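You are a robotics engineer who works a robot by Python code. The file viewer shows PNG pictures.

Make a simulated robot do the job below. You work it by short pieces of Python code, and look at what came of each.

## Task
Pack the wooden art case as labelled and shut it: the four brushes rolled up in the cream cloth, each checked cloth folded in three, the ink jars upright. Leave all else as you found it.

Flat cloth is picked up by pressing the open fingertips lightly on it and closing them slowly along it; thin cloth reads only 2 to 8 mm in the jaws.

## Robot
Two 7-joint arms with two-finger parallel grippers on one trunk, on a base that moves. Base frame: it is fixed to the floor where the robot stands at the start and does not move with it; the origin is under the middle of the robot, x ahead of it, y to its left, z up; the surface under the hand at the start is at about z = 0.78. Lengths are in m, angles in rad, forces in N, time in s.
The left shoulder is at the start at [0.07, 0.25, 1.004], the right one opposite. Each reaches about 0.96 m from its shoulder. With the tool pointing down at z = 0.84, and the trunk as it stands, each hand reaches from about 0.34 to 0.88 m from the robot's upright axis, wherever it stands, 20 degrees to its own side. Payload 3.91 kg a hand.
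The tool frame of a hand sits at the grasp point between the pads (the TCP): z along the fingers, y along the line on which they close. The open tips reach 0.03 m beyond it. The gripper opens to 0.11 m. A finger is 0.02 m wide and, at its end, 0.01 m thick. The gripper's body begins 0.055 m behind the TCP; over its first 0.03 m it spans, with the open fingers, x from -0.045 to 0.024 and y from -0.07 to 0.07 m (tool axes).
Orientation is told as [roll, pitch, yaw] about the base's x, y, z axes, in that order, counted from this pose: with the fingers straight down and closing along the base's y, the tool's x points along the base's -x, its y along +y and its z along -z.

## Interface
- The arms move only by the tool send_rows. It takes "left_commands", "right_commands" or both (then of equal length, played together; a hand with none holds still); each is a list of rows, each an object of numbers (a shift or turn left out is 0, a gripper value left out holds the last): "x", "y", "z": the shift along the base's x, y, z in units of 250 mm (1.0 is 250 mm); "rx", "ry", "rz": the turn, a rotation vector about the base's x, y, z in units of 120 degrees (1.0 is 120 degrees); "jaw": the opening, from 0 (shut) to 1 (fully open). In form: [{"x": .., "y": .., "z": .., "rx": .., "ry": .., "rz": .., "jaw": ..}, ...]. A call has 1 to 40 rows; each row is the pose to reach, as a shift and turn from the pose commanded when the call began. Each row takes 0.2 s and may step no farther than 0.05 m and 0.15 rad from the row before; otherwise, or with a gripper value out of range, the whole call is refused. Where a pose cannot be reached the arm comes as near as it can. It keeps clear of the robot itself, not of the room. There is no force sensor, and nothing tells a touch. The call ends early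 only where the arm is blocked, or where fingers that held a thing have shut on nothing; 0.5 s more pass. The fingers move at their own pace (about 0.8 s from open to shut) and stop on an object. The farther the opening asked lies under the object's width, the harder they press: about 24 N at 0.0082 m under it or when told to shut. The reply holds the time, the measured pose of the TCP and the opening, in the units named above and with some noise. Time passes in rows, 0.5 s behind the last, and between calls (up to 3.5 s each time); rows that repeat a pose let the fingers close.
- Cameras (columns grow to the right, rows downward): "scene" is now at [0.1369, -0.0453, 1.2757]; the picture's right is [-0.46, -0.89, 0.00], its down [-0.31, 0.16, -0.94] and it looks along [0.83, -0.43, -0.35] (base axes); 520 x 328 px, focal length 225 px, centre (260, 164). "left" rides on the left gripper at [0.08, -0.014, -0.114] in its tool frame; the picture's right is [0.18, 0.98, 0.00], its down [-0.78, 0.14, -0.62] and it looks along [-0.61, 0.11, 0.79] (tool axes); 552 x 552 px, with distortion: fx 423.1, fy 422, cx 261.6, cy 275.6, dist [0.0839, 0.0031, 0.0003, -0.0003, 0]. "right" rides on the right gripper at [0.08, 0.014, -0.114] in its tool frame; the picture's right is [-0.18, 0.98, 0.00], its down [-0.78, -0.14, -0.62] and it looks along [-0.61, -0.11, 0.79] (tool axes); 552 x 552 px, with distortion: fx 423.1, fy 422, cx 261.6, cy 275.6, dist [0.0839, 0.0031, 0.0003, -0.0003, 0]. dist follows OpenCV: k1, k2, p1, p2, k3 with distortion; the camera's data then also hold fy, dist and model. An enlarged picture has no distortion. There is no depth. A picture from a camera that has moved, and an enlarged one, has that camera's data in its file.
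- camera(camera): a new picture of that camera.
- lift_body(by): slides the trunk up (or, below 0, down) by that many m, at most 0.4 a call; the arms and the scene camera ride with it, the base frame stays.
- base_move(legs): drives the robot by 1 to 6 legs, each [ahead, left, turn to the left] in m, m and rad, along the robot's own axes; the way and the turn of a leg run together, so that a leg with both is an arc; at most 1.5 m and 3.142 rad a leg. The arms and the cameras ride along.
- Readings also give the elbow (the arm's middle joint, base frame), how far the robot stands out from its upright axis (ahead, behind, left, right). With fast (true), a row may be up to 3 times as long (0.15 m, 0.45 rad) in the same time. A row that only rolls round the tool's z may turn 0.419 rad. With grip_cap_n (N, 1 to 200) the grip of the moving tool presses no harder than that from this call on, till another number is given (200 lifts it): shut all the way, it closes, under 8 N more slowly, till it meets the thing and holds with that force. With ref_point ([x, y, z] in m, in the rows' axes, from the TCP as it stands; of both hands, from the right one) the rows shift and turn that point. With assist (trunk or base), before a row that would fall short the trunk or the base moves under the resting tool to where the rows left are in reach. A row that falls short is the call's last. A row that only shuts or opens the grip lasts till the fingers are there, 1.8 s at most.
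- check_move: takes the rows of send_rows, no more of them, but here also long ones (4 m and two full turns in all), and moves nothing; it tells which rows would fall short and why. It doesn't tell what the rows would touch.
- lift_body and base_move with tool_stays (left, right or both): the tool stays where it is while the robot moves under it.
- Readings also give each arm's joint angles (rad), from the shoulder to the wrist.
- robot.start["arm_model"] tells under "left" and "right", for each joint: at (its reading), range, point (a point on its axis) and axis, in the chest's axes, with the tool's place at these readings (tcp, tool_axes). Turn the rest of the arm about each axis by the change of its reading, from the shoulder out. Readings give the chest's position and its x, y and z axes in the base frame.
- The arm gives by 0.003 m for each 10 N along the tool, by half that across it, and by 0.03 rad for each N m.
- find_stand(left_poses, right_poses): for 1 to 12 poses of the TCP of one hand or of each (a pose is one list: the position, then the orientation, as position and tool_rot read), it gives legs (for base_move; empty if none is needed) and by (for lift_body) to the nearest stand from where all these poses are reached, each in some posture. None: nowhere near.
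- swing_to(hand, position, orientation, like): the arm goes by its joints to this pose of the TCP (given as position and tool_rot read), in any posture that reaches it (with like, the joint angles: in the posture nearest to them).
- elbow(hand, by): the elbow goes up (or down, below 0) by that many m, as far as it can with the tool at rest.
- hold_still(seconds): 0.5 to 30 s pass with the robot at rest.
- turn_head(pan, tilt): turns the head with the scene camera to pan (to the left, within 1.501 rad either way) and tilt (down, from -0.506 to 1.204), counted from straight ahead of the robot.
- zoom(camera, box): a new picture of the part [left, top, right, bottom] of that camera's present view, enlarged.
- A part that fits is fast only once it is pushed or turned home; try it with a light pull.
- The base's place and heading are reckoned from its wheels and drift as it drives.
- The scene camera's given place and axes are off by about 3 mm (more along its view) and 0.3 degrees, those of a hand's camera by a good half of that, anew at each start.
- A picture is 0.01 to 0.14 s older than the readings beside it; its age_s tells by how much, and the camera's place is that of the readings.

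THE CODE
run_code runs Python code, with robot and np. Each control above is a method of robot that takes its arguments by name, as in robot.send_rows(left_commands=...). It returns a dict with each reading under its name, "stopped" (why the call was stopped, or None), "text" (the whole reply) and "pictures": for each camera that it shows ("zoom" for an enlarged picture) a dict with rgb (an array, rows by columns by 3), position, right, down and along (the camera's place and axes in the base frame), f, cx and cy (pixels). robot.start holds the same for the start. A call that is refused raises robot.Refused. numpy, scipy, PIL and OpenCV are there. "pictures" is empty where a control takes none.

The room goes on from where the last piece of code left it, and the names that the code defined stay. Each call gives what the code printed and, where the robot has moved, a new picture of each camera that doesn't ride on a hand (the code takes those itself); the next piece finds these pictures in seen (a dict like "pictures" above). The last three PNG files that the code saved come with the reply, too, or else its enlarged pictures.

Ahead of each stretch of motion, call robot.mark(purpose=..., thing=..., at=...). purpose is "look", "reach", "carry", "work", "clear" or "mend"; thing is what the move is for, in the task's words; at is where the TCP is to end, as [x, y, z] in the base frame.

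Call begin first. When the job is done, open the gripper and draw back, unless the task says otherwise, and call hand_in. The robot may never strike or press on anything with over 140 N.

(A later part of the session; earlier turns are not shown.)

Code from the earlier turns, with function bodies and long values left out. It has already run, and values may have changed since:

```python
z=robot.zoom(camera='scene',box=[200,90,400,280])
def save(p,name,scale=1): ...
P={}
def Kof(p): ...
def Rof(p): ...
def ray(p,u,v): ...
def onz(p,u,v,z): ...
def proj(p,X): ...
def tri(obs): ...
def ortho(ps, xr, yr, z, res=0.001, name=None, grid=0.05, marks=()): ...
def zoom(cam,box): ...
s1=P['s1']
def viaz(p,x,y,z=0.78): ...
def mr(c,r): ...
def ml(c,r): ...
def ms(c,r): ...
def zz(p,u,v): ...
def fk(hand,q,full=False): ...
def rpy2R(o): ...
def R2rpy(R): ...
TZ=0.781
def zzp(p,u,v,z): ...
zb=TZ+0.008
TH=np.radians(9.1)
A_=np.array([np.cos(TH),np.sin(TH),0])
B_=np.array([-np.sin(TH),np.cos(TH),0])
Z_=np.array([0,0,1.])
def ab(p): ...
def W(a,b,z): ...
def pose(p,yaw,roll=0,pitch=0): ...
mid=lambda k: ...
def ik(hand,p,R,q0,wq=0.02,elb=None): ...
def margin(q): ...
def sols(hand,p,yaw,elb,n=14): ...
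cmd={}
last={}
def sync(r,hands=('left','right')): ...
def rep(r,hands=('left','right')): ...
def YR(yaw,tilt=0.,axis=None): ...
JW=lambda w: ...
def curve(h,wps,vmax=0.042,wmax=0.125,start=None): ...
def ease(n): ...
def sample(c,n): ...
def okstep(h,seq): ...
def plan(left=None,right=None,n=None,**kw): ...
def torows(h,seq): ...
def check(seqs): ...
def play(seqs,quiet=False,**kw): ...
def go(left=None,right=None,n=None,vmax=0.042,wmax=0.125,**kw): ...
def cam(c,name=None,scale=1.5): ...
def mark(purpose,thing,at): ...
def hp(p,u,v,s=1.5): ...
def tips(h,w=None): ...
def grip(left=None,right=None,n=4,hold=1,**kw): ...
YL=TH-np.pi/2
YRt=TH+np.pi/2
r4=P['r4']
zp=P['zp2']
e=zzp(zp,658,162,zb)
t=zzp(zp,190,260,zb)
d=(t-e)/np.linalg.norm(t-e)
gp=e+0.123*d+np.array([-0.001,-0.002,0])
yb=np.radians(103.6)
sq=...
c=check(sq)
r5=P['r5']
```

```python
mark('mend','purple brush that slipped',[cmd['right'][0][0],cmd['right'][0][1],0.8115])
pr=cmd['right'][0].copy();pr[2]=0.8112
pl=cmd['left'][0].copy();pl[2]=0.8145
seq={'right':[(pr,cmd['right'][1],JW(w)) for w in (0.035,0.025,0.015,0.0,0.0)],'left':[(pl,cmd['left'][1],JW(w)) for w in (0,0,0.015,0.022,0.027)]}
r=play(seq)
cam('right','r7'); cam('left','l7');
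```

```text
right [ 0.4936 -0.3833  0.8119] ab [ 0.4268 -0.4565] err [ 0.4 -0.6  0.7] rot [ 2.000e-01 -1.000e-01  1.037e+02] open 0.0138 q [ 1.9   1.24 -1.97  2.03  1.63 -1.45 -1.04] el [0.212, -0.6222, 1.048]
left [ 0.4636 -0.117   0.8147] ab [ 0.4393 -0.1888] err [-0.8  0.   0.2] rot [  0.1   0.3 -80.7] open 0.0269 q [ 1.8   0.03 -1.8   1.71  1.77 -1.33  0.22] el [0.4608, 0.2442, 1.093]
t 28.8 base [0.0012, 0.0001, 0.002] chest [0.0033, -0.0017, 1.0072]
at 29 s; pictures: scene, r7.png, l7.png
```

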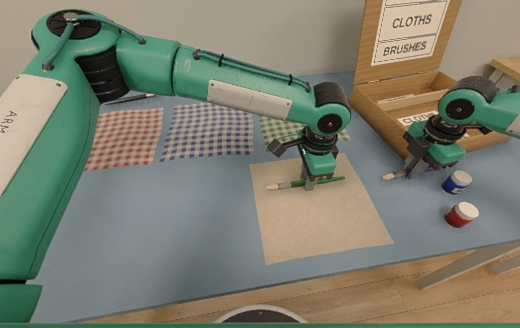

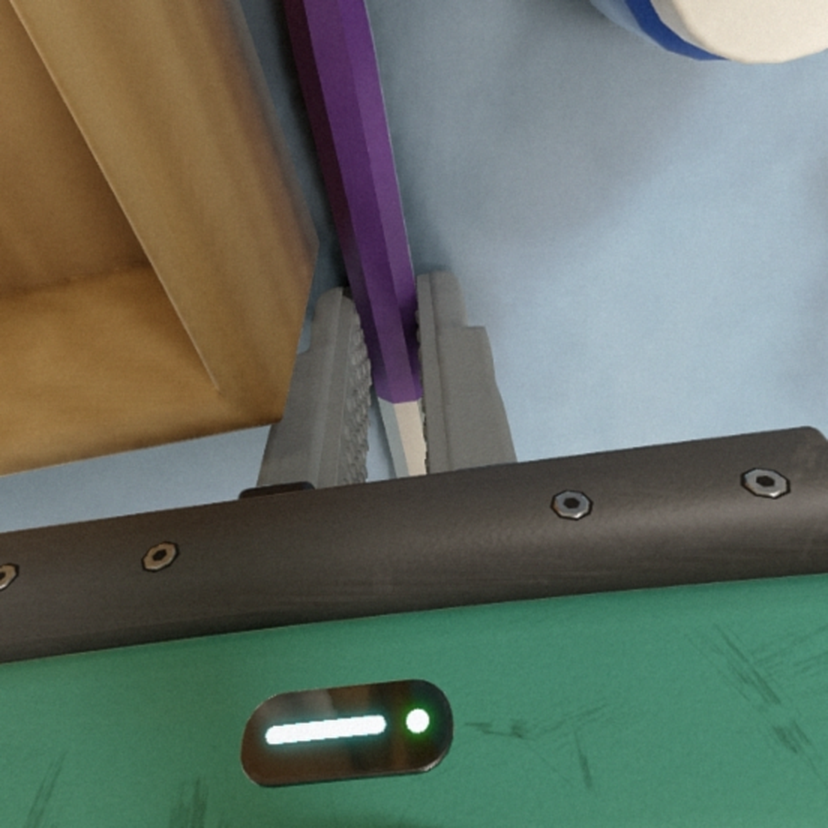

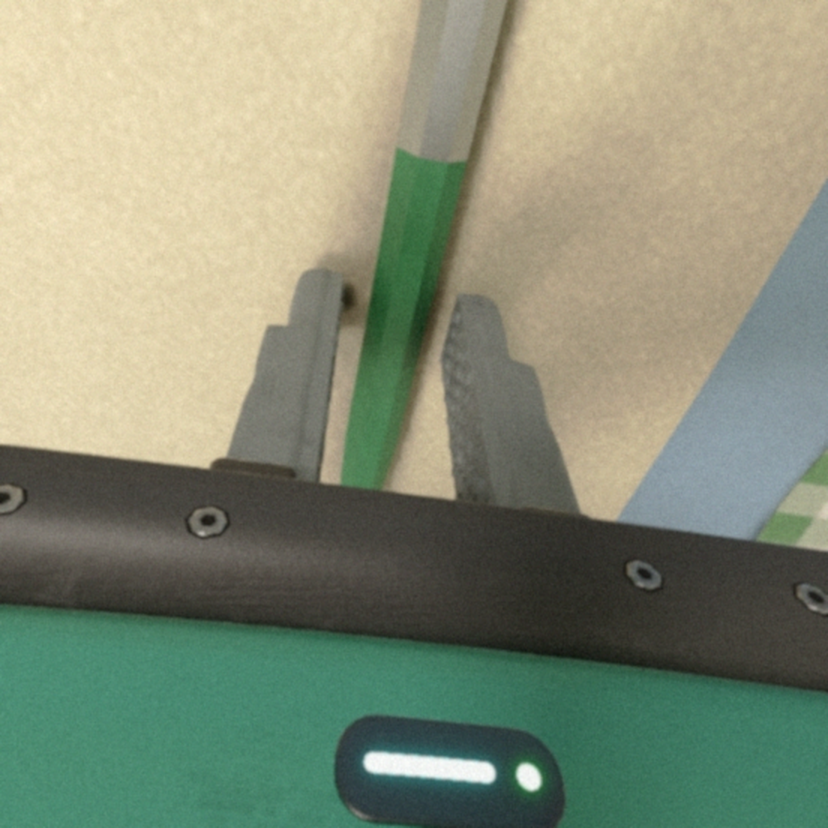

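```python
tgt=W(0.406,-0.167,0.8135)
mark('carry','purple brush onto the cream cloth',tgt)
pr=cmd['right'][0]
sq=plan(right=[(pr+[-0.006,0.006,0.018],None,None,0.01),(W(0.415,-0.36,0.84),YR(YRt),None,0.03),(W(0.406,-0.18,0.838),YR(YRt),None,0.035),(W(0.406,-0.167,0.825),None,None,0.015)],
        left=[(W(0.44,-0.185,0.87),None,None,0.035),(W(0.56,0.05,0.94),None,0.04),(W(0.72,0.25,0.95),YR(np.radians(-79)),0.045)])
c=check(sq)
if 'every row' in c['text']:
    play(sq); cam('right','r8'); cam('left','l8')
    a=zoom('scene',[240,140,400,270]);P['zc2']=a
    ortho([a],(0.25,0.6),(-0.3,0.06),0.79,0.0005,'a.png',0.02)
```

```text
18 rows: every row is in reach
left [0.6715 0.3604 0.9491] ab [0.72   0.2497] err [ 0.1 -0.3 -0.9] rot [  0.1   0.2 -79.1] open 0.0437 q [ 1.92  0.82 -1.77  1.37  1.78 -1.67 -0.85] el [0.34, 0.5302, 1.101]
right [ 0.4278 -0.1014  0.8242] ab [ 0.4064 -0.1678] err [ 0.5 -0.7 -0.8] rot [ 0.   0.  99.2] open 0.0138 q [ 1.88  0.6  -1.87  2.21  1.7  -1.32 -0.18] el [0.396, -0.4611, 1.1029]
t 33.6 base [0.0012, 0.0001, 0.002] chest [0.0041, 0.0007, 1.0064]
at 34 s; pictures: scene, r8.png, l8.png, a.png
```

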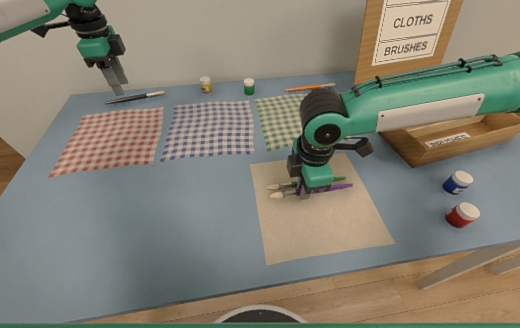

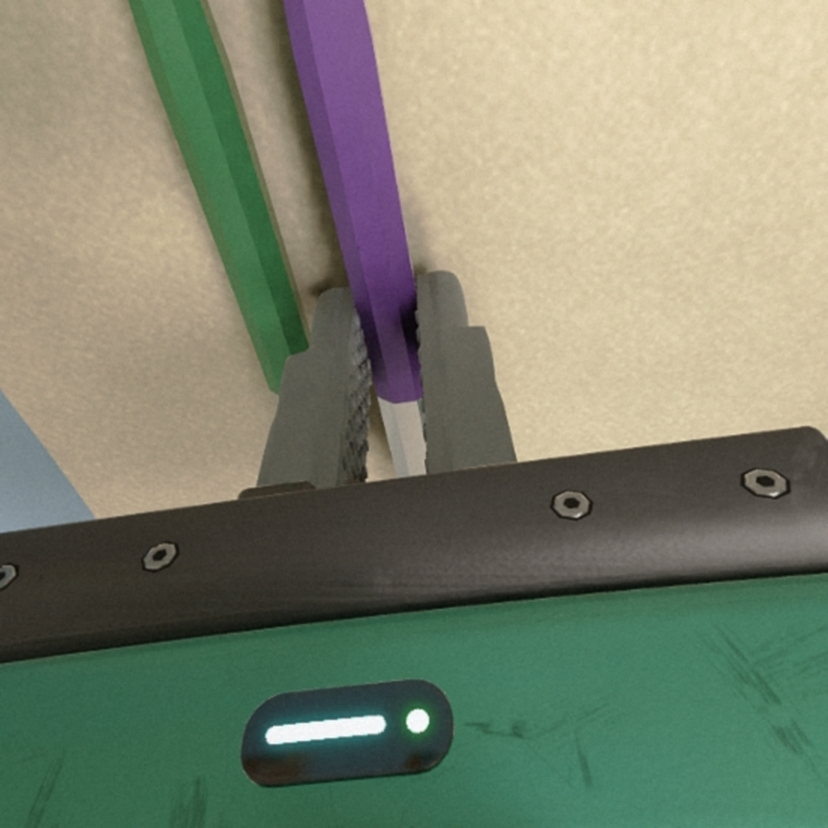

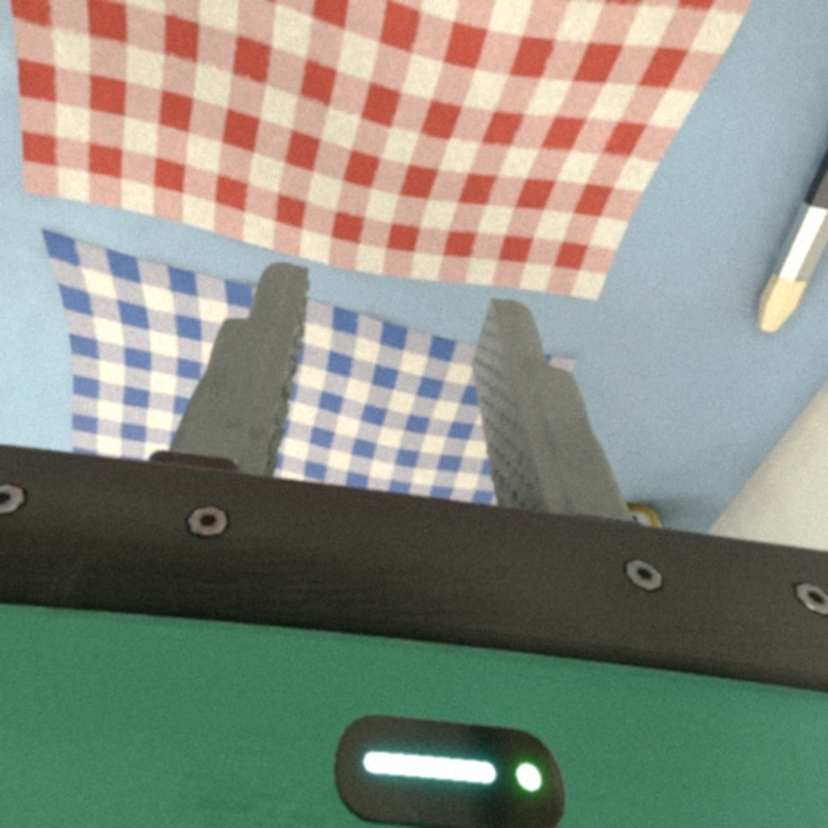

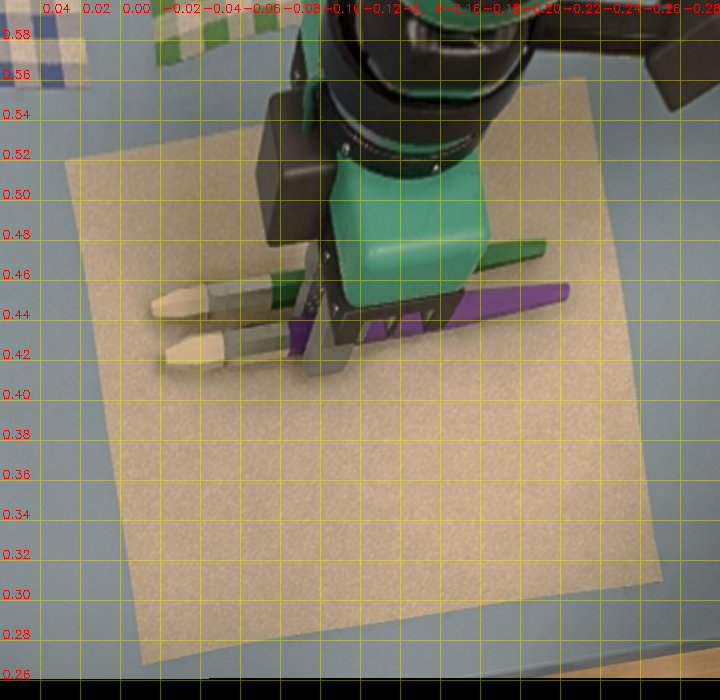

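```python
r8=P['r8']
ga=[ab(onz(*hp(r8,u,v),0.790)) for u,v in ((168,5),(262,300))]
pa=[ab(onz(*hp(r8,u,v),0.790+0.012)) for u,v in ((325,5),(378,280))]
print(ga,pa)
a_g=ga[1][0]
tgt=W(a_g-0.034,-0.167,0.813); print(a_g)
mark('carry','purple brush onto the cream cloth',tgt)
go(right=[(tgt,None,None,0.006)],quiet=True)
mark('clear','purple brush',W(0.68,-0.38,0.95))
grip(right=0.024,n=3)
cam('right','r9')
sq=plan(right=[(tgt+[0,0,0.05],None,None,0.03),(W(0.53,-0.24,0.94),None,0.04),(W(0.70,-0.30,0.95),YR(np.radians(93)),0.045)])
c=check(sq)
if 'every row' in c['text']: play(sq)
```

```text
[array([ 0.4372, -0.2392]), array([ 0.4391, -0.1762])] [array([ 0.4063, -0.2356]), array([ 0.4071, -0.1823])]
0.4391
right [ 0.4262 -0.1018  0.8132] ab [ 0.4047 -0.1679] err [-0.2 -1.   0.2] rot [ 0.1  0.1 99.3] open 0.0232 q [ 1.86  0.6  -1.88  2.21  1.67 -1.32 -0.17] el [0.399, -0.4599, 1.0969]
t 36.1 base [0.0012, 0.0001, 0.002] chest [0.0039, 0.0009, 1.0064]
13 rows: every row is in reach
right [ 0.739  -0.1863  0.9486] ab [ 0.7002 -0.3008] err [ 0.4 -0.8 -1.4] rot [ 0.2 -0.2 93.1] open 0.0458 q [ 1.88  0.42 -1.79  1.08  1.86 -1.62 -0.98] el [0.4269, -0.394, 1.1169]
t 39.1 base [0.0012, 0.0001, 0.002] chest [0.0047, 0.0007, 1.007]
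at 39 s; pictures: scene, r9.png
```

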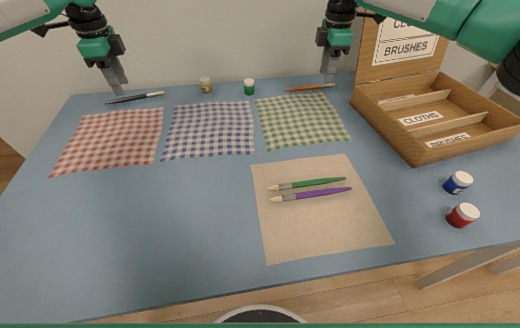

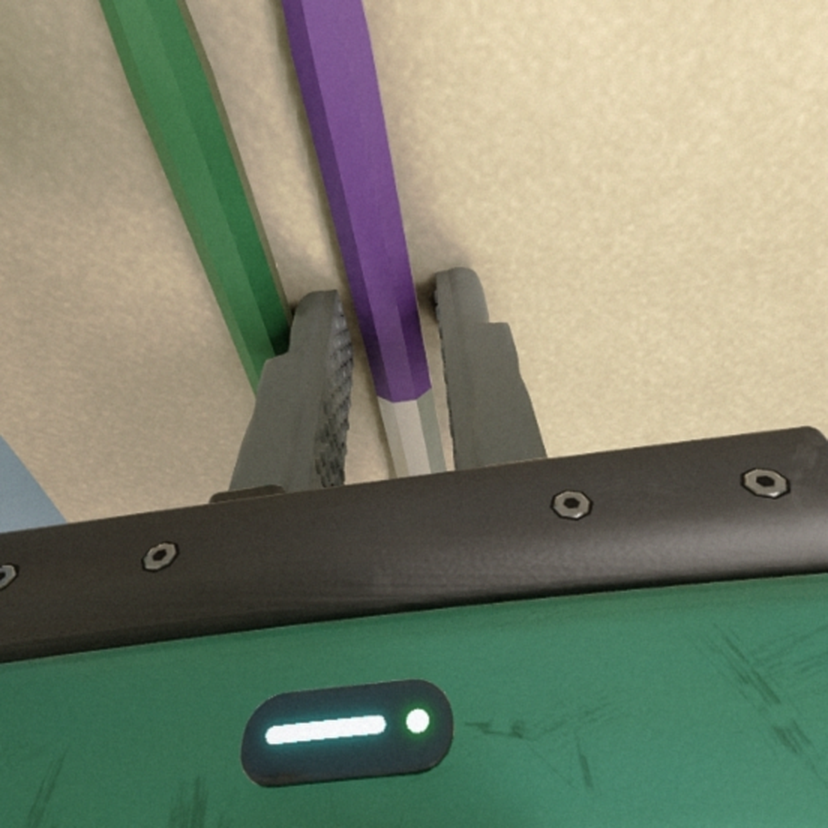

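```python
for u,v in ((62,300),(143,392)): print('wall foot',ab(onz(*hp(s1,u,v,2.5),0.0)),ab(onz(*hp(s1,u,v,2.5),0.08)))
for u,v in ((260,250),(945,227)): print('table back',ab(onz(*hp(s1,u,v,2.5),TZ)))
CT=np.radians(17.3);U_=np.array([np.cos(CT),np.sin(CT),0]);V_=np.array([np.sin(CT),-np.cos(CT),0]);C0=np.array([0.515,-0.4005,0])
def uv(p): return np.round([(p-C0)@U_,(p-C0)@V_,p[2]],4)
def CW(u,v,z): return C0+u*U_+v*V_+z*Z_
def onplane(p,u,v,n,c):
    d=ray(p,u,v);t=(c-p['position'])@n/(d@n);return p['position']+t*d
z0=z['pictures']['zoom']
print('lid TL',uv(onplane(z0,125,50,V_,C0)),'lid BL',uv(onplane(z0,154,196,V_,C0)),'lid TR',uv(onplane(z0,234,35,V_,C0+0.343*V_)),'lid BR',uv(onplane(z0,252,150,V_,C0+0.343*V_)))
print('tab',uv(onplane(z0,184,32,V_,C0+0.1715*V_)),uv(onplane(z0,184,41,V_,C0+0.1715*V_)))
print('FR top',uv(onz(z0,369,192,0.847)),'FL top',uv(onz(z0,278,276,0.847)))
```

```text
wall foot [2.0526 2.1092] [1.9284 1.9717]
wall foot [1.5123 1.5163] [1.4231 1.4172]
table back [0.9613 0.5471]
table back [ 0.9642 -0.5494]
lid TL [ 0.384  -0.      1.1516] lid BL [ 0.3102 -0.      0.8533] lid TR [0.3881 0.343  1.1505] lid BR [0.3108 0.343  0.853 ]
tab [0.3943 0.1715 1.1715] [0.3945 0.1715 1.1514]
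FR top [4.000e-04 3.514e-01 8.470e-01] FL top [-0.0053 -0.0117  0.847 ]
at 39 s; pictures: none, as the robot has not moved
```

```python
def drive(a,b,th=None,**kw):
    th=TH if th is None else th
    x,y,h=last['robot x, y, heading'];T=W(a,b,0)[:2]-np.array([x,y]);dth=th-h
    hm=h+dth/2;c,s=np.cos(hm),np.sin(hm);k=1 if abs(dth)<1e-4 else (dth/2)/np.sin(dth/2)
    leg=[float(k*(c*T[0]+s*T[1])),float(k*(-s*T[0]+c*T[1])),float(dth)]
    r=robot.base_move(legs=[leg],**kw)
    sync(r);rep(r);print('leg',np.round(leg,3),'base ab',ab(np.array(r['robot x, y, heading'])));return r
mark('reach','black and orange brushes',[0.83,0.44,0.812])
r=drive(0.048,0.01)
p=cam('scene','s4')
a=zoom('scene',[130,70,240,125]);P['zb4']=a;b=zoom('scene',[300,70,420,125]);P['zo4']=b
save(a,'a.png',2);save(b,'b.png',2)
```

```text
left [0.6538 0.4764 0.9489] ab [0.7209 0.367 ] err [0. 0. 0.] rot [  0.1   0.1 -70.4] open 0.0437 q [ 1.92  0.82 -1.77  1.37  1.78 -1.67 -0.84] el [0.3002, 0.5929, 1.1011]
right [ 0.8041 -0.0535  0.9485] ab [ 0.7855 -0.18  ] err [0. 0. 0.] rot [  0.    0.2 101.8] open 0.0458 q [ 1.88  0.42 -1.79  1.08  1.86 -1.62 -0.98] el [0.5269, -0.3058, 1.1168]
t 40.6 base [0.0462, 0.0172, 0.159] chest [0.0494, 0.0192, 1.0068]
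leg [0.046 0.014 0.157] base ab [0.0483 0.0097]
at 41 s; pictures: scene, s4.png, a.png, b.png
```

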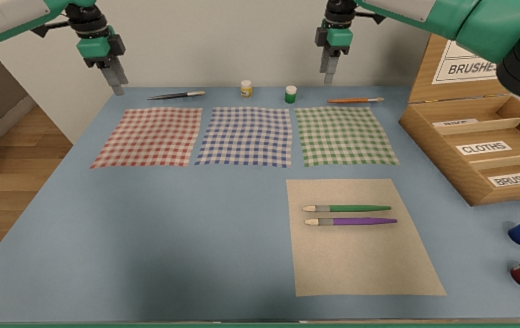

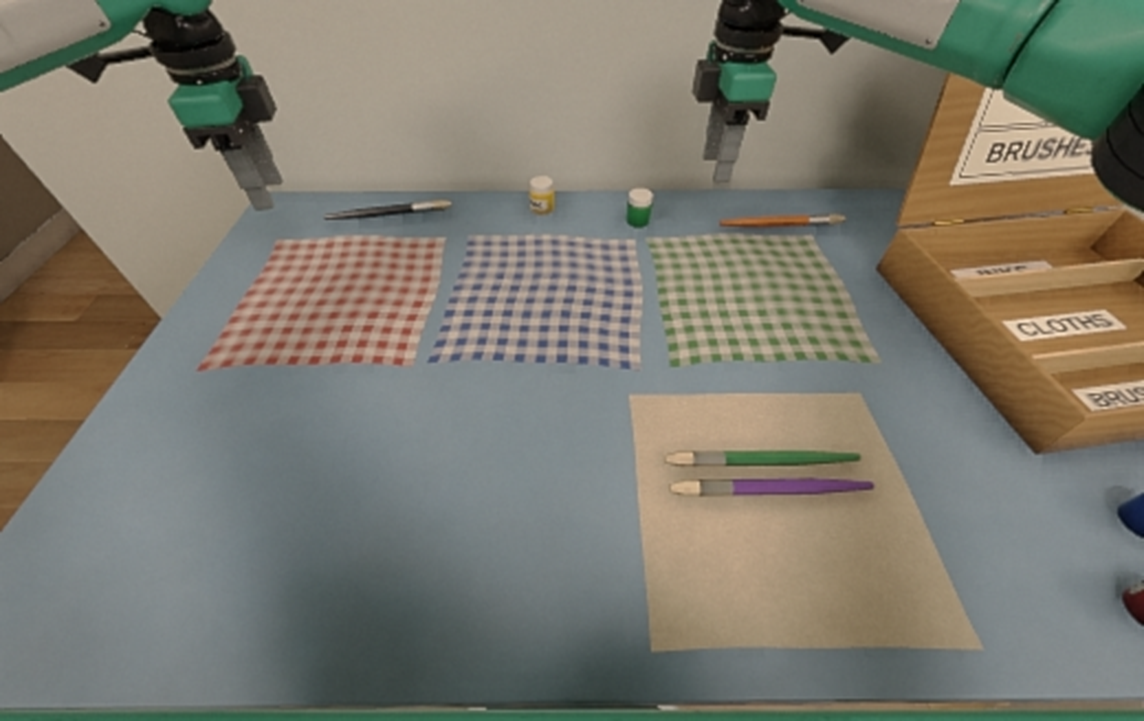

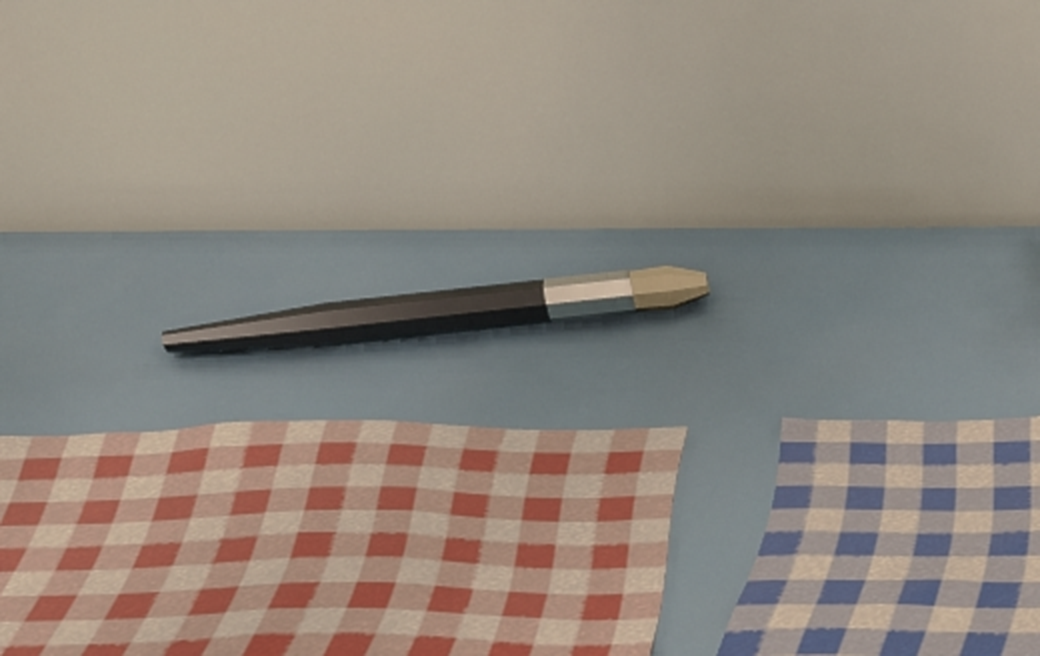

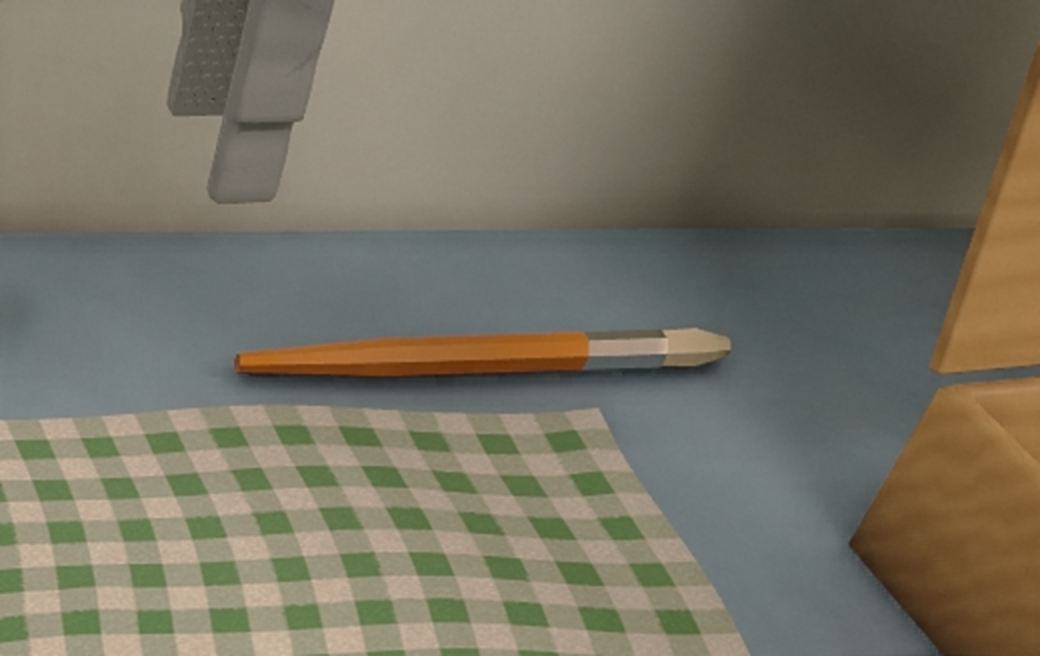

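```python
def brush(e,t):
    d=(t-e)/np.linalg.norm(t-e);print(ab(e),ab(t),'mid',ab((e+t)/2),'dir',np.degrees(np.arctan2(d[1],d[0])));return (e+t)/2,d
mb,db=brush(zzp(P['zb4'],165,341,zb),zzp(P['zb4'],708,283,zb))
mo,do=brush(zzp(P['zo4'],238,362,zb),zzp(P['zo4'],730,345,zb))
RL=YR(np.radians(-73),np.radians(-6),B_); RR=YR(np.radians(101.5),np.radians(-4),B_)
print(RL[:,2]@A_)
def tcp_for(point,R,beyond): return point-R[:,2]*beyond
gl=mb-0.005*A_; gr=mo-0.005*do
gl[2]=gr[2]=0.79
sq=plan(left=[(tcp_for(gl,RL,0.085),RL,0.04)],right=[(tcp_for(gr,RR,0.12)+0.03*B_,RR,0.036),(tcp_for(gr,RR,0.085),RR,0.036)])
c=check(sq)
mark('reach','black and orange brushes',tcp_for(gl,RL,0.022))
if 'every row' in c['text']: play(sq);cam('left','l10');cam('right','r10')
```

```text
[0.8733 0.4016] [0.9121 0.2065] mid [0.8927 0.3041] dir -69.65030861405089
[ 0.856  -0.2267] [ 0.8674 -0.4281] mid [ 0.8617 -0.3274] dir -77.64733036824822
0.10452846326765348
6 rows: every row is in reach
left [0.8194 0.4388 0.8752] ab [0.8785 0.3037] err [-0.3 -0.4  0.7] rot [  5.7  -0.9 -72.9] open 0.0407 q [ 1.71  0.39 -1.75  0.68  1.72 -1.49 -1.14] el [0.426, 0.4632, 1.0572]
right [ 0.8949 -0.1832  0.8749] ab [ 0.8547 -0.3224] err [-0.8 -0.1  0.1] rot [ -4.    0.  101.6] open 0.0368 q [ 1.74  0.47 -1.81  0.78  1.77 -1.5  -1.33] el [0.5331, -0.3271, 1.065]
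t 43.0 base [0.0463, 0.0171, 0.159] chest [0.0501, 0.0177, 1.0061]
at 43 s; pictures: scene, l10.png, r10.png
```

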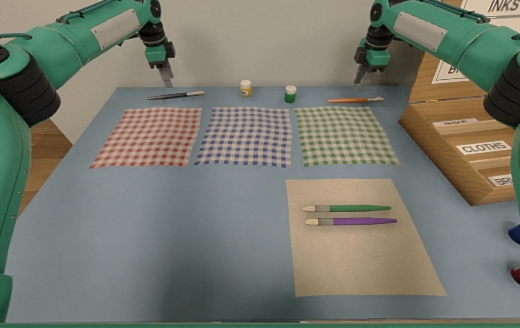

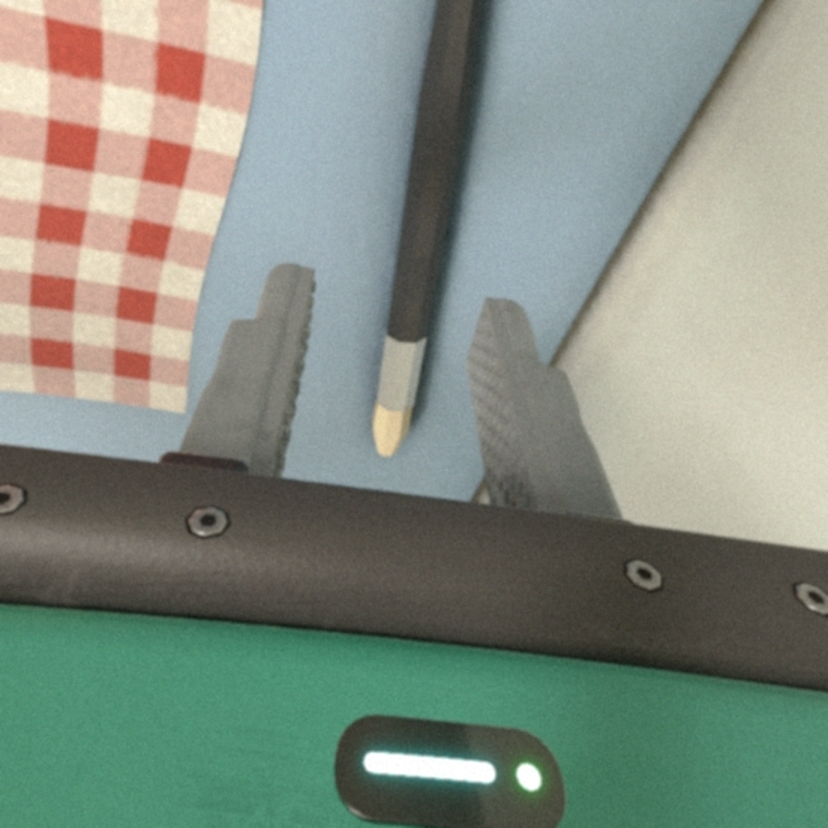

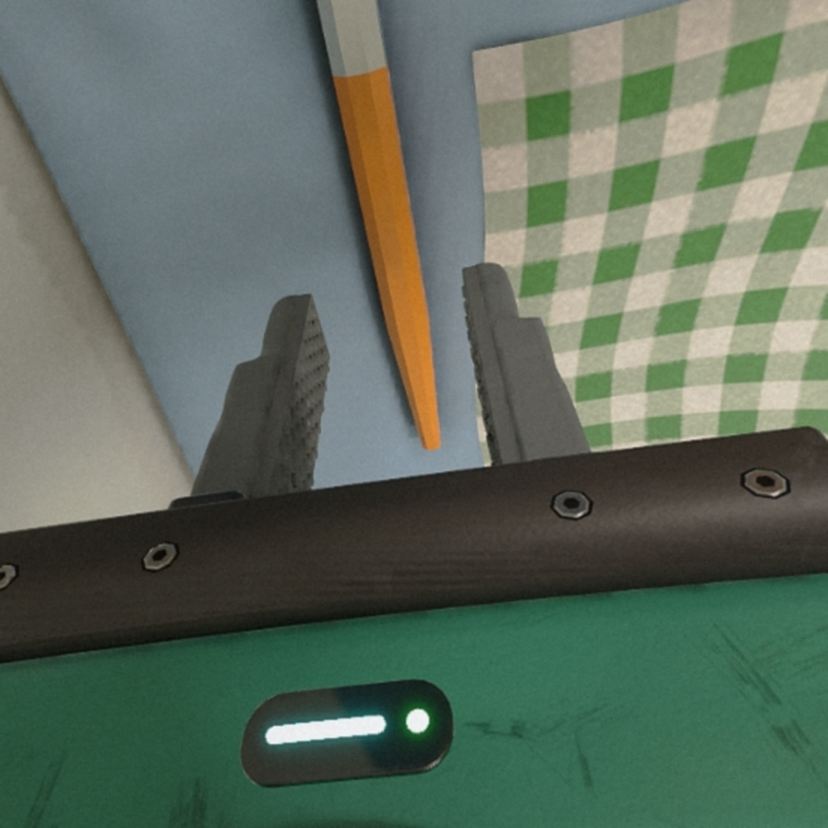

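```python
l10,r10=P['l10'],P['r10']
tb=onz(*hp(l10,386,454),zb);b2=onz(*hp(l10,454,10),zb);db=(tb-b2)/np.linalg.norm(tb-b2);mb=tb-0.1*db
print('black',ab(mb),np.degrees(np.arctan2(db[1],db[0])),'wall',ab(onz(*hp(l10,680,140),TZ)))
eo=onz(*hp(r10,431,447),zb);o2=onz(*hp(r10,347,5),zb);do=(o2-eo)/np.linalg.norm(o2-eo);mo=eo+0.1*do
print('orange',ab(mo),np.degrees(np.arctan2(do[1],do[0])),'cloth edge',ab(onz(*hp(r10,484,200),TZ)))
gl=mb-0.003*A_;gr=mo+0.003*A_
gl[2]=gr[2]=0.79
RL=YR(np.radians(-72),np.radians(-6),B_)
pl=tcp_for(gl,RL,0.022);pr=tcp_for(gr,RR,0.022)
pl[2]=0.8125;pr[2]=0.8115
print(ab(pl),ab(pr))
r=go(left=[(pl-RL[:,2]*0.01,RL,0.034,0.025),(pl,None,None,0.005)],right=[(pr-RR[:,2]*0.01,RR,0.032,0.025),(pr,None,None,0.005)])
cam('left','l11');cam('right','r11');
```

```text
black [0.8951 0.3065] -69.40908437911409 wall [0.9669 0.3529]
orange [ 0.8616 -0.3271] -78.42215846280493 cloth edge [ 0.8306 -0.3257]
[0.8898 0.3065] [ 0.8631 -0.3271]
left [0.8296 0.4427 0.8137] ab [0.8892 0.3059] err [-0.6 -0.7  1.2] rot [  5.8  -0.9 -71.9] open 0.0357 q [ 1.62  0.35 -1.74  0.59  1.69 -1.42 -1.17] el [0.436, 0.45, 1.021]
right [ 0.9028 -0.1876  0.8158] ab [ 0.8618 -0.328 ] err [-1.2 -1.1  4.3] rot [ -3.8   0.  101.5] open 0.0327 q [ 1.66  0.45 -1.83  0.72  1.77 -1.42 -1.37] el [0.5389, -0.318, 1.035]
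t 44.5 base [0.0462, 0.0171, 0.159] chest [0.0493, 0.0179, 1.0069]
at 45 s; pictures: scene, l11.png, r11.png
```

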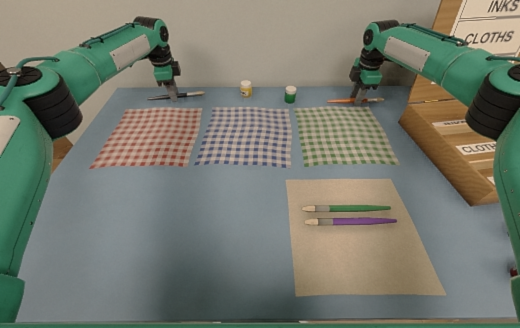

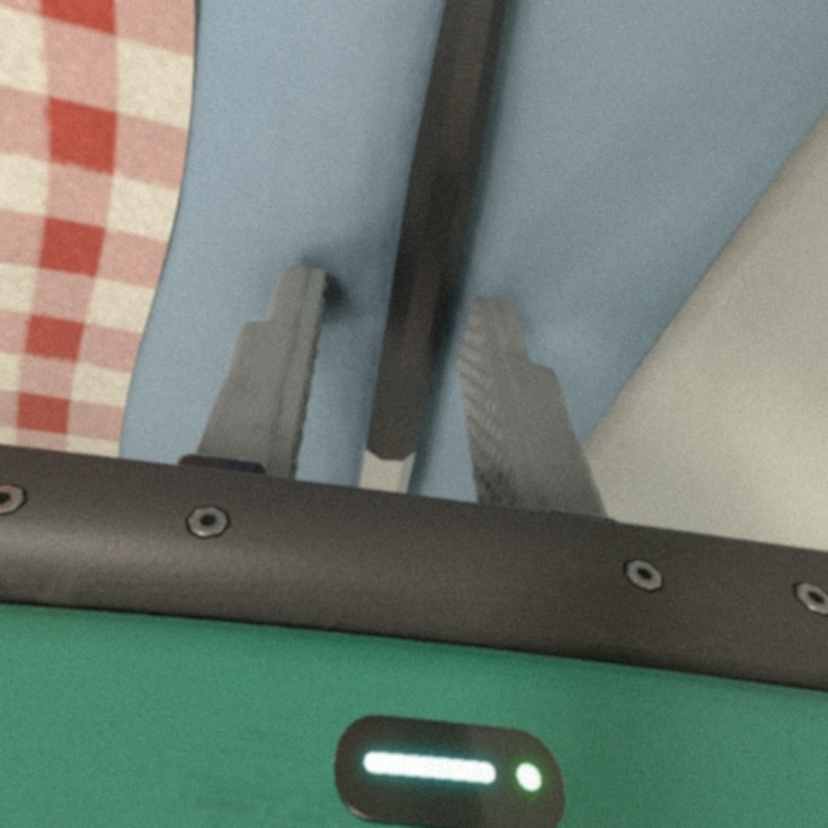

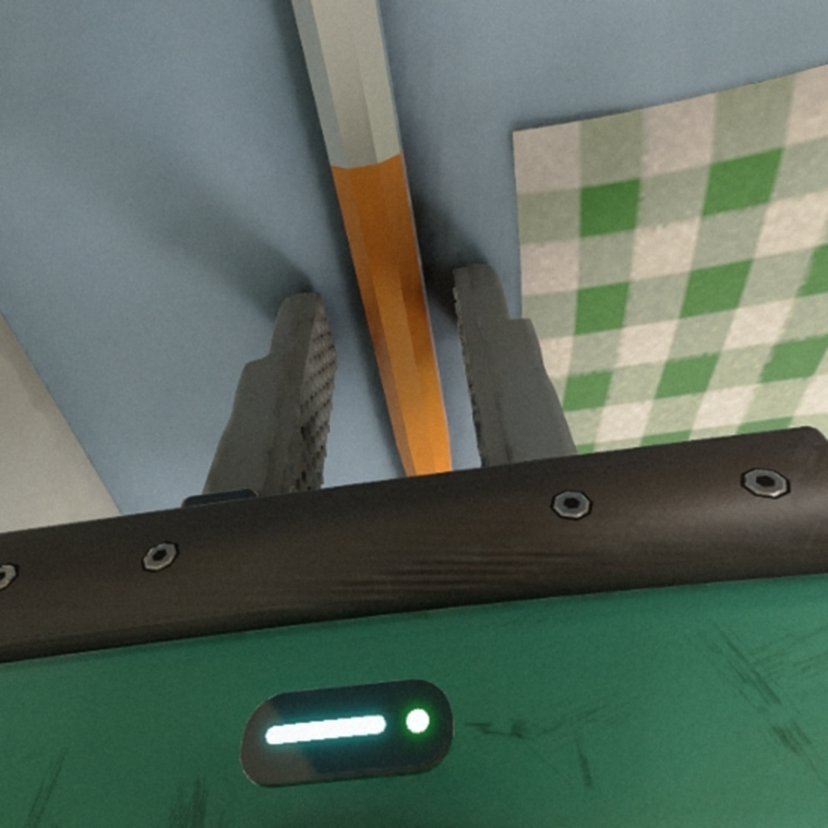

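```python
pl=cmd['left'][0].copy();pl[2]=0.8112
pr=cmd['right'][0].copy();pr[2]=0.8135
ws=(0.026,0.018,0.0,0.0)
r=play({'left':[(pl,cmd['left'][1],JW(w)) for w in ws],'right':[(pr,cmd['right'][1],JW(w)) for w in ws]})
cam('left','l12');cam('right','r12');
```

```text
left [0.8295 0.4433 0.8118] ab [0.8892 0.3065] err [-0.7 -0.1  0.6] rot [  5.6  -0.9 -71.9] open 0.0138 q [ 1.61  0.35 -1.74  0.59  1.69 -1.42 -1.17] el [0.4359, 0.449, 1.02]
right [ 0.9019 -0.1869  0.8149] ab [ 0.861  -0.3272] err [-2.1 -0.4  1.4] rot [ -4.1   0.  101.7] open 0.0138 q [ 1.66  0.46 -1.83  0.74  1.77 -1.41 -1.36] el [0.5379, -0.321, 1.0349]
t 45.7 base [0.0462, 0.0171, 0.159] chest [0.0495, 0.0179, 1.0068]
at 46 s; pictures: scene, l12.png, r12.png
```

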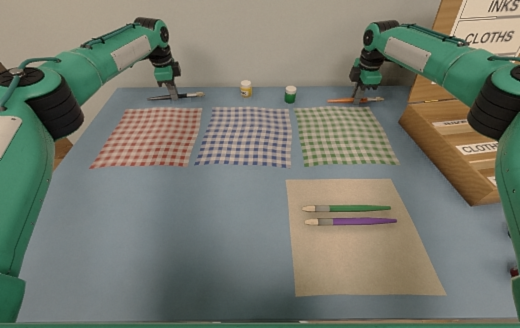

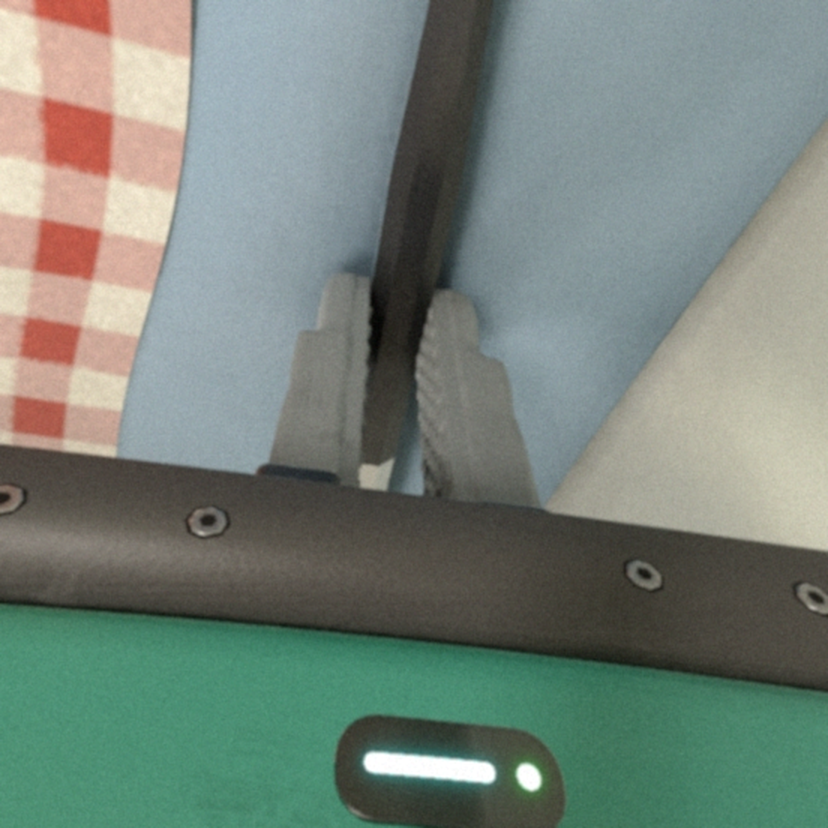

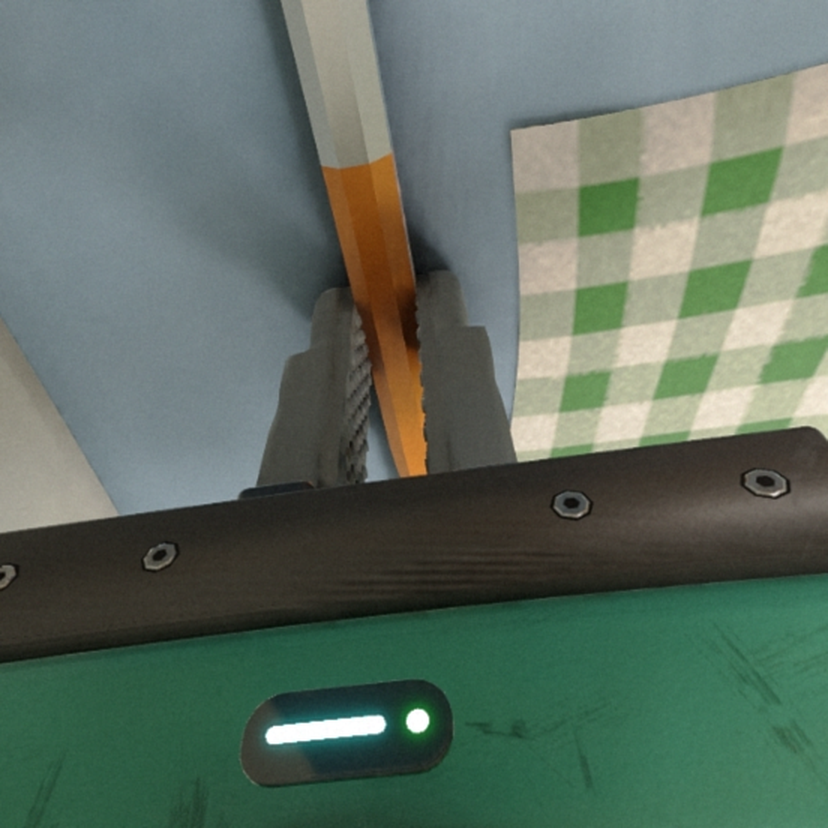

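```python
tgt=W(0.422,-0.189,0.832)
mark('carry','orange brush onto the cream cloth',tgt)
pl=cmd['left'][0];pr=cmd['right'][0]
sq=plan(right=[(pr+[-0.005,0,0.022],None,None,0.015),(W(0.74,-0.28,0.85),YR(YRt),None,0.035),(W(0.44,-0.192,0.85),YR(YRt),None,0.04),(W(0.422,-0.189,0.842),None,None,0.015)],
        left=[(pl+[-0.005,0,0.022],None,None,0.015),(W(0.77,0.26,0.85),YR(YL),None,0.035),(W(0.45,0.10,0.862),YR(YL),None,0.035)])
c=check(sq)
if 'every row' in c['text']:
    play(sq); cam('right','r13'); cam('left','l13')
```

```text
17 rows: every row is in reach
left [0.4276 0.1693 0.8624] ab [0.449  0.0995] err [-0.9 -0.6  0.4] rot [  0.2   0.2 -80.8] open 0.0138 q [ 1.87  0.6  -1.74  2.26  1.76 -1.43  0.06] el [0.368, 0.5312, 1.105]
right [ 0.445  -0.1201  0.843 ] ab [ 0.4204 -0.189 ] err [-1.6 -0.2  1. ] rot [-0.1 -0.3 98.9] open 0.0138 q [ 1.92  0.93 -1.86  2.43  1.7  -1.41 -0.11] el [0.4381, -0.4869, 1.0901]
t 50.1 base [0.0462, 0.0171, 0.159] chest [0.0481, 0.0168, 1.0067]
at 50 s; pictures: scene, r13.png, l13.png
```

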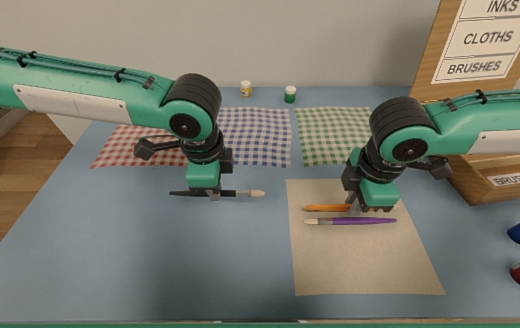

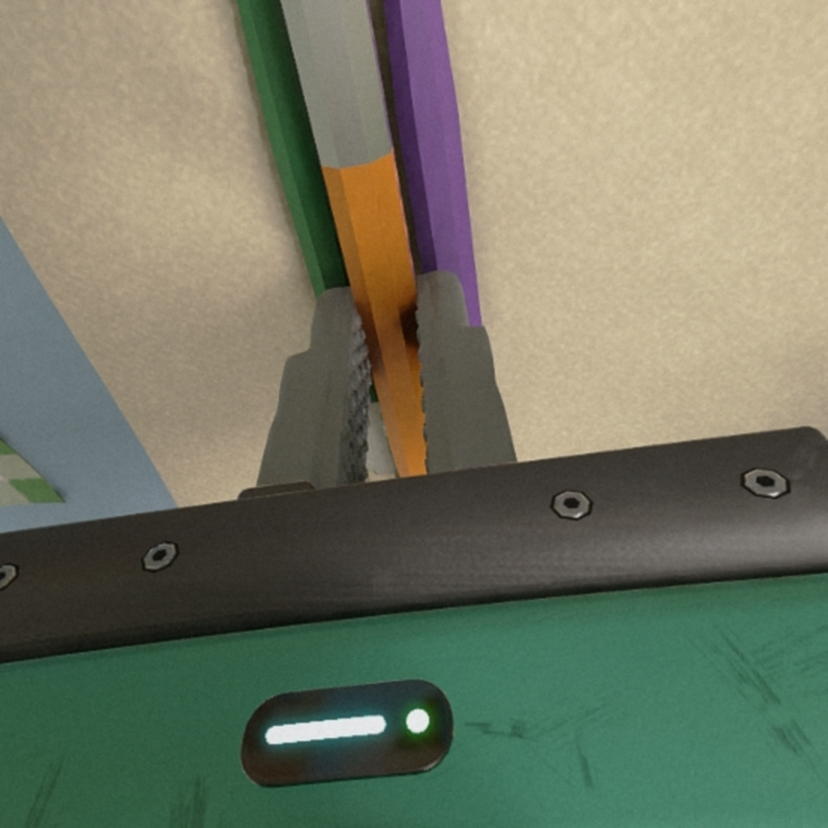

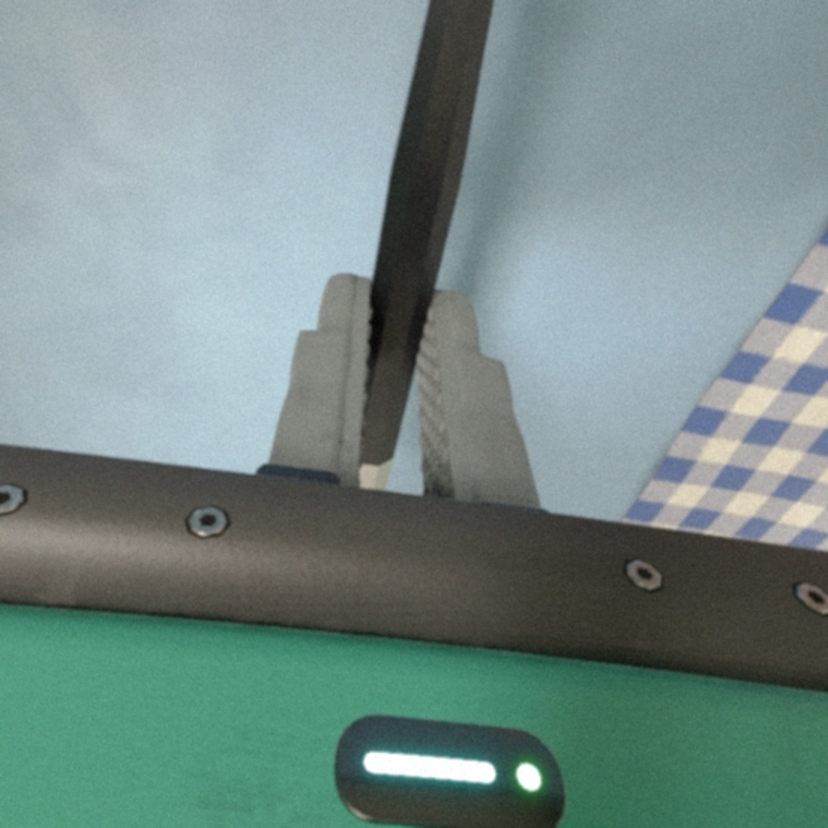

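```python
r13=P['r13']
g1=ab(onz(*hp(r13,272,150),0.791));p1=ab(onz(*hp(r13,463,150),0.791));print(g1,p1)
am=(g1[0]+p1[0])/2
tgt=W(am+0.001,-0.189,0.8295)
mark('carry','orange brush onto the cream cloth',tgt)
go(right=[(tgt,None,None,0.006)])
grip(right=0.024,n=3)
cam('right','r14');
```

```text
[ 0.4435 -0.2276] [ 0.397  -0.2192]
right [ 0.4448 -0.1207  0.8305] ab [ 0.4201 -0.1895] err [-1.  -0.7  1. ] rot [-0.1 -0.2 98.9] open 0.0138 q [ 1.9   0.93 -1.87  2.43  1.66 -1.4  -0.1 ] el [0.4399, -0.487, 1.0839]
t 51.4 base [0.0462, 0.0171, 0.159] chest [0.0481, 0.0168, 1.0067]
right [ 0.4444 -0.1207  0.8301] ab [ 0.4197 -0.1895] err [-1.4 -0.7  0.6] rot [ 0.1 -0.3 98.9] open 0.0237 q [ 1.9   0.93 -1.87  2.43  1.67 -1.39 -0.1 ] el [0.4399, -0.487, 1.0829]
t 53.1 base [0.0462, 0.0171, 0.159] chest [0.0481, 0.0168, 1.0067]
at 53 s; pictures: scene, r14.png
```

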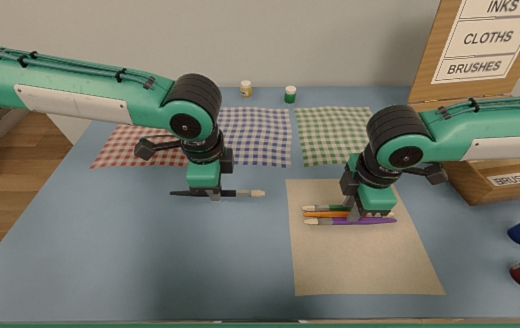

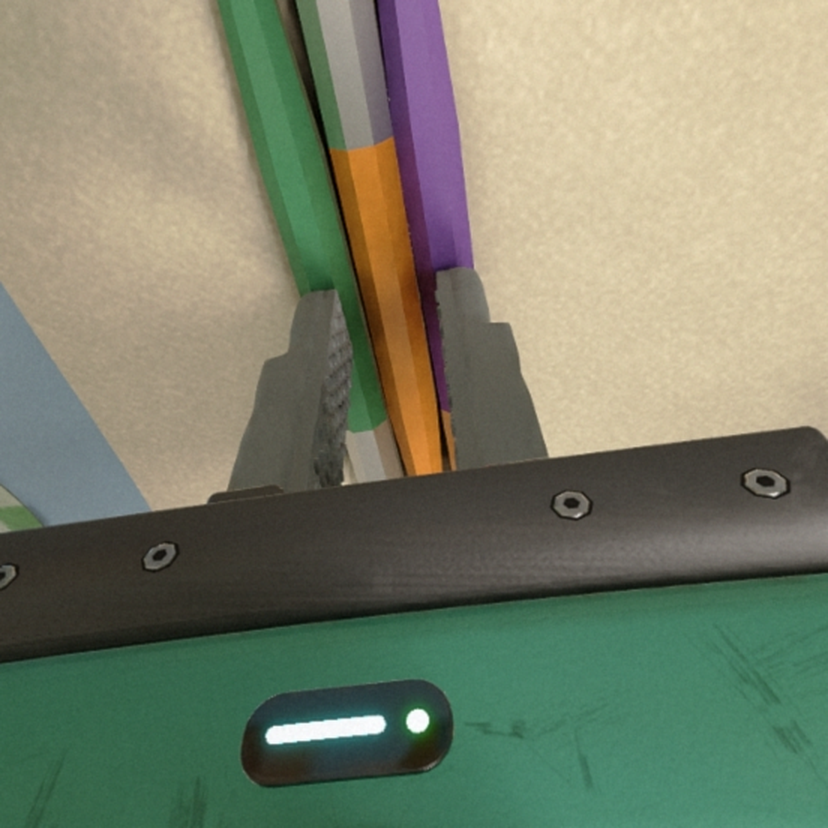

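```python
tgt=W(0.429,-0.189,0.838)
mark('carry','black brush onto the cream cloth',tgt)
pr=cmd['right'][0]
sq=plan(right=[(pr+[0,0,0.035],None,None,0.025),(W(0.50,-0.37,0.90),None,0.045)],
        left=[(W(0.44,0.04,0.864),None,None,0.015),(W(0.43,-0.17,0.858),None,None,0.04),(tgt,None,None,0.015)])
c=check(sq)
if 'every row' in c['text']:
    play(sq); cam('left','l15')
```

```text
14 rows: every row is in reach
left [ 0.4527 -0.1194  0.8384] ab [ 0.4281 -0.1895] err [-0.8 -0.6  0.4] rot [  0.1  -0.1 -80.9] open 0.0138 q [ 1.81 -0.17 -1.7   1.69  1.78 -1.38  0.26] el [0.4649, 0.2468, 1.0972]
right [ 0.5516 -0.2869  0.9   ] ab [ 0.4993 -0.3705] err [-0.6 -0.6  0. ] rot [-0.1 -0.2 99.2] open 0.0446 q [ 2.02  1.3  -1.83  2.13  1.76 -1.66 -0.76] el [0.323, -0.5781, 1.0561]
t 57.0 base [0.0462, 0.0171, 0.159] chest [0.0484, 0.0153, 1.0065]
at 57 s; pictures: scene, l15.png
```

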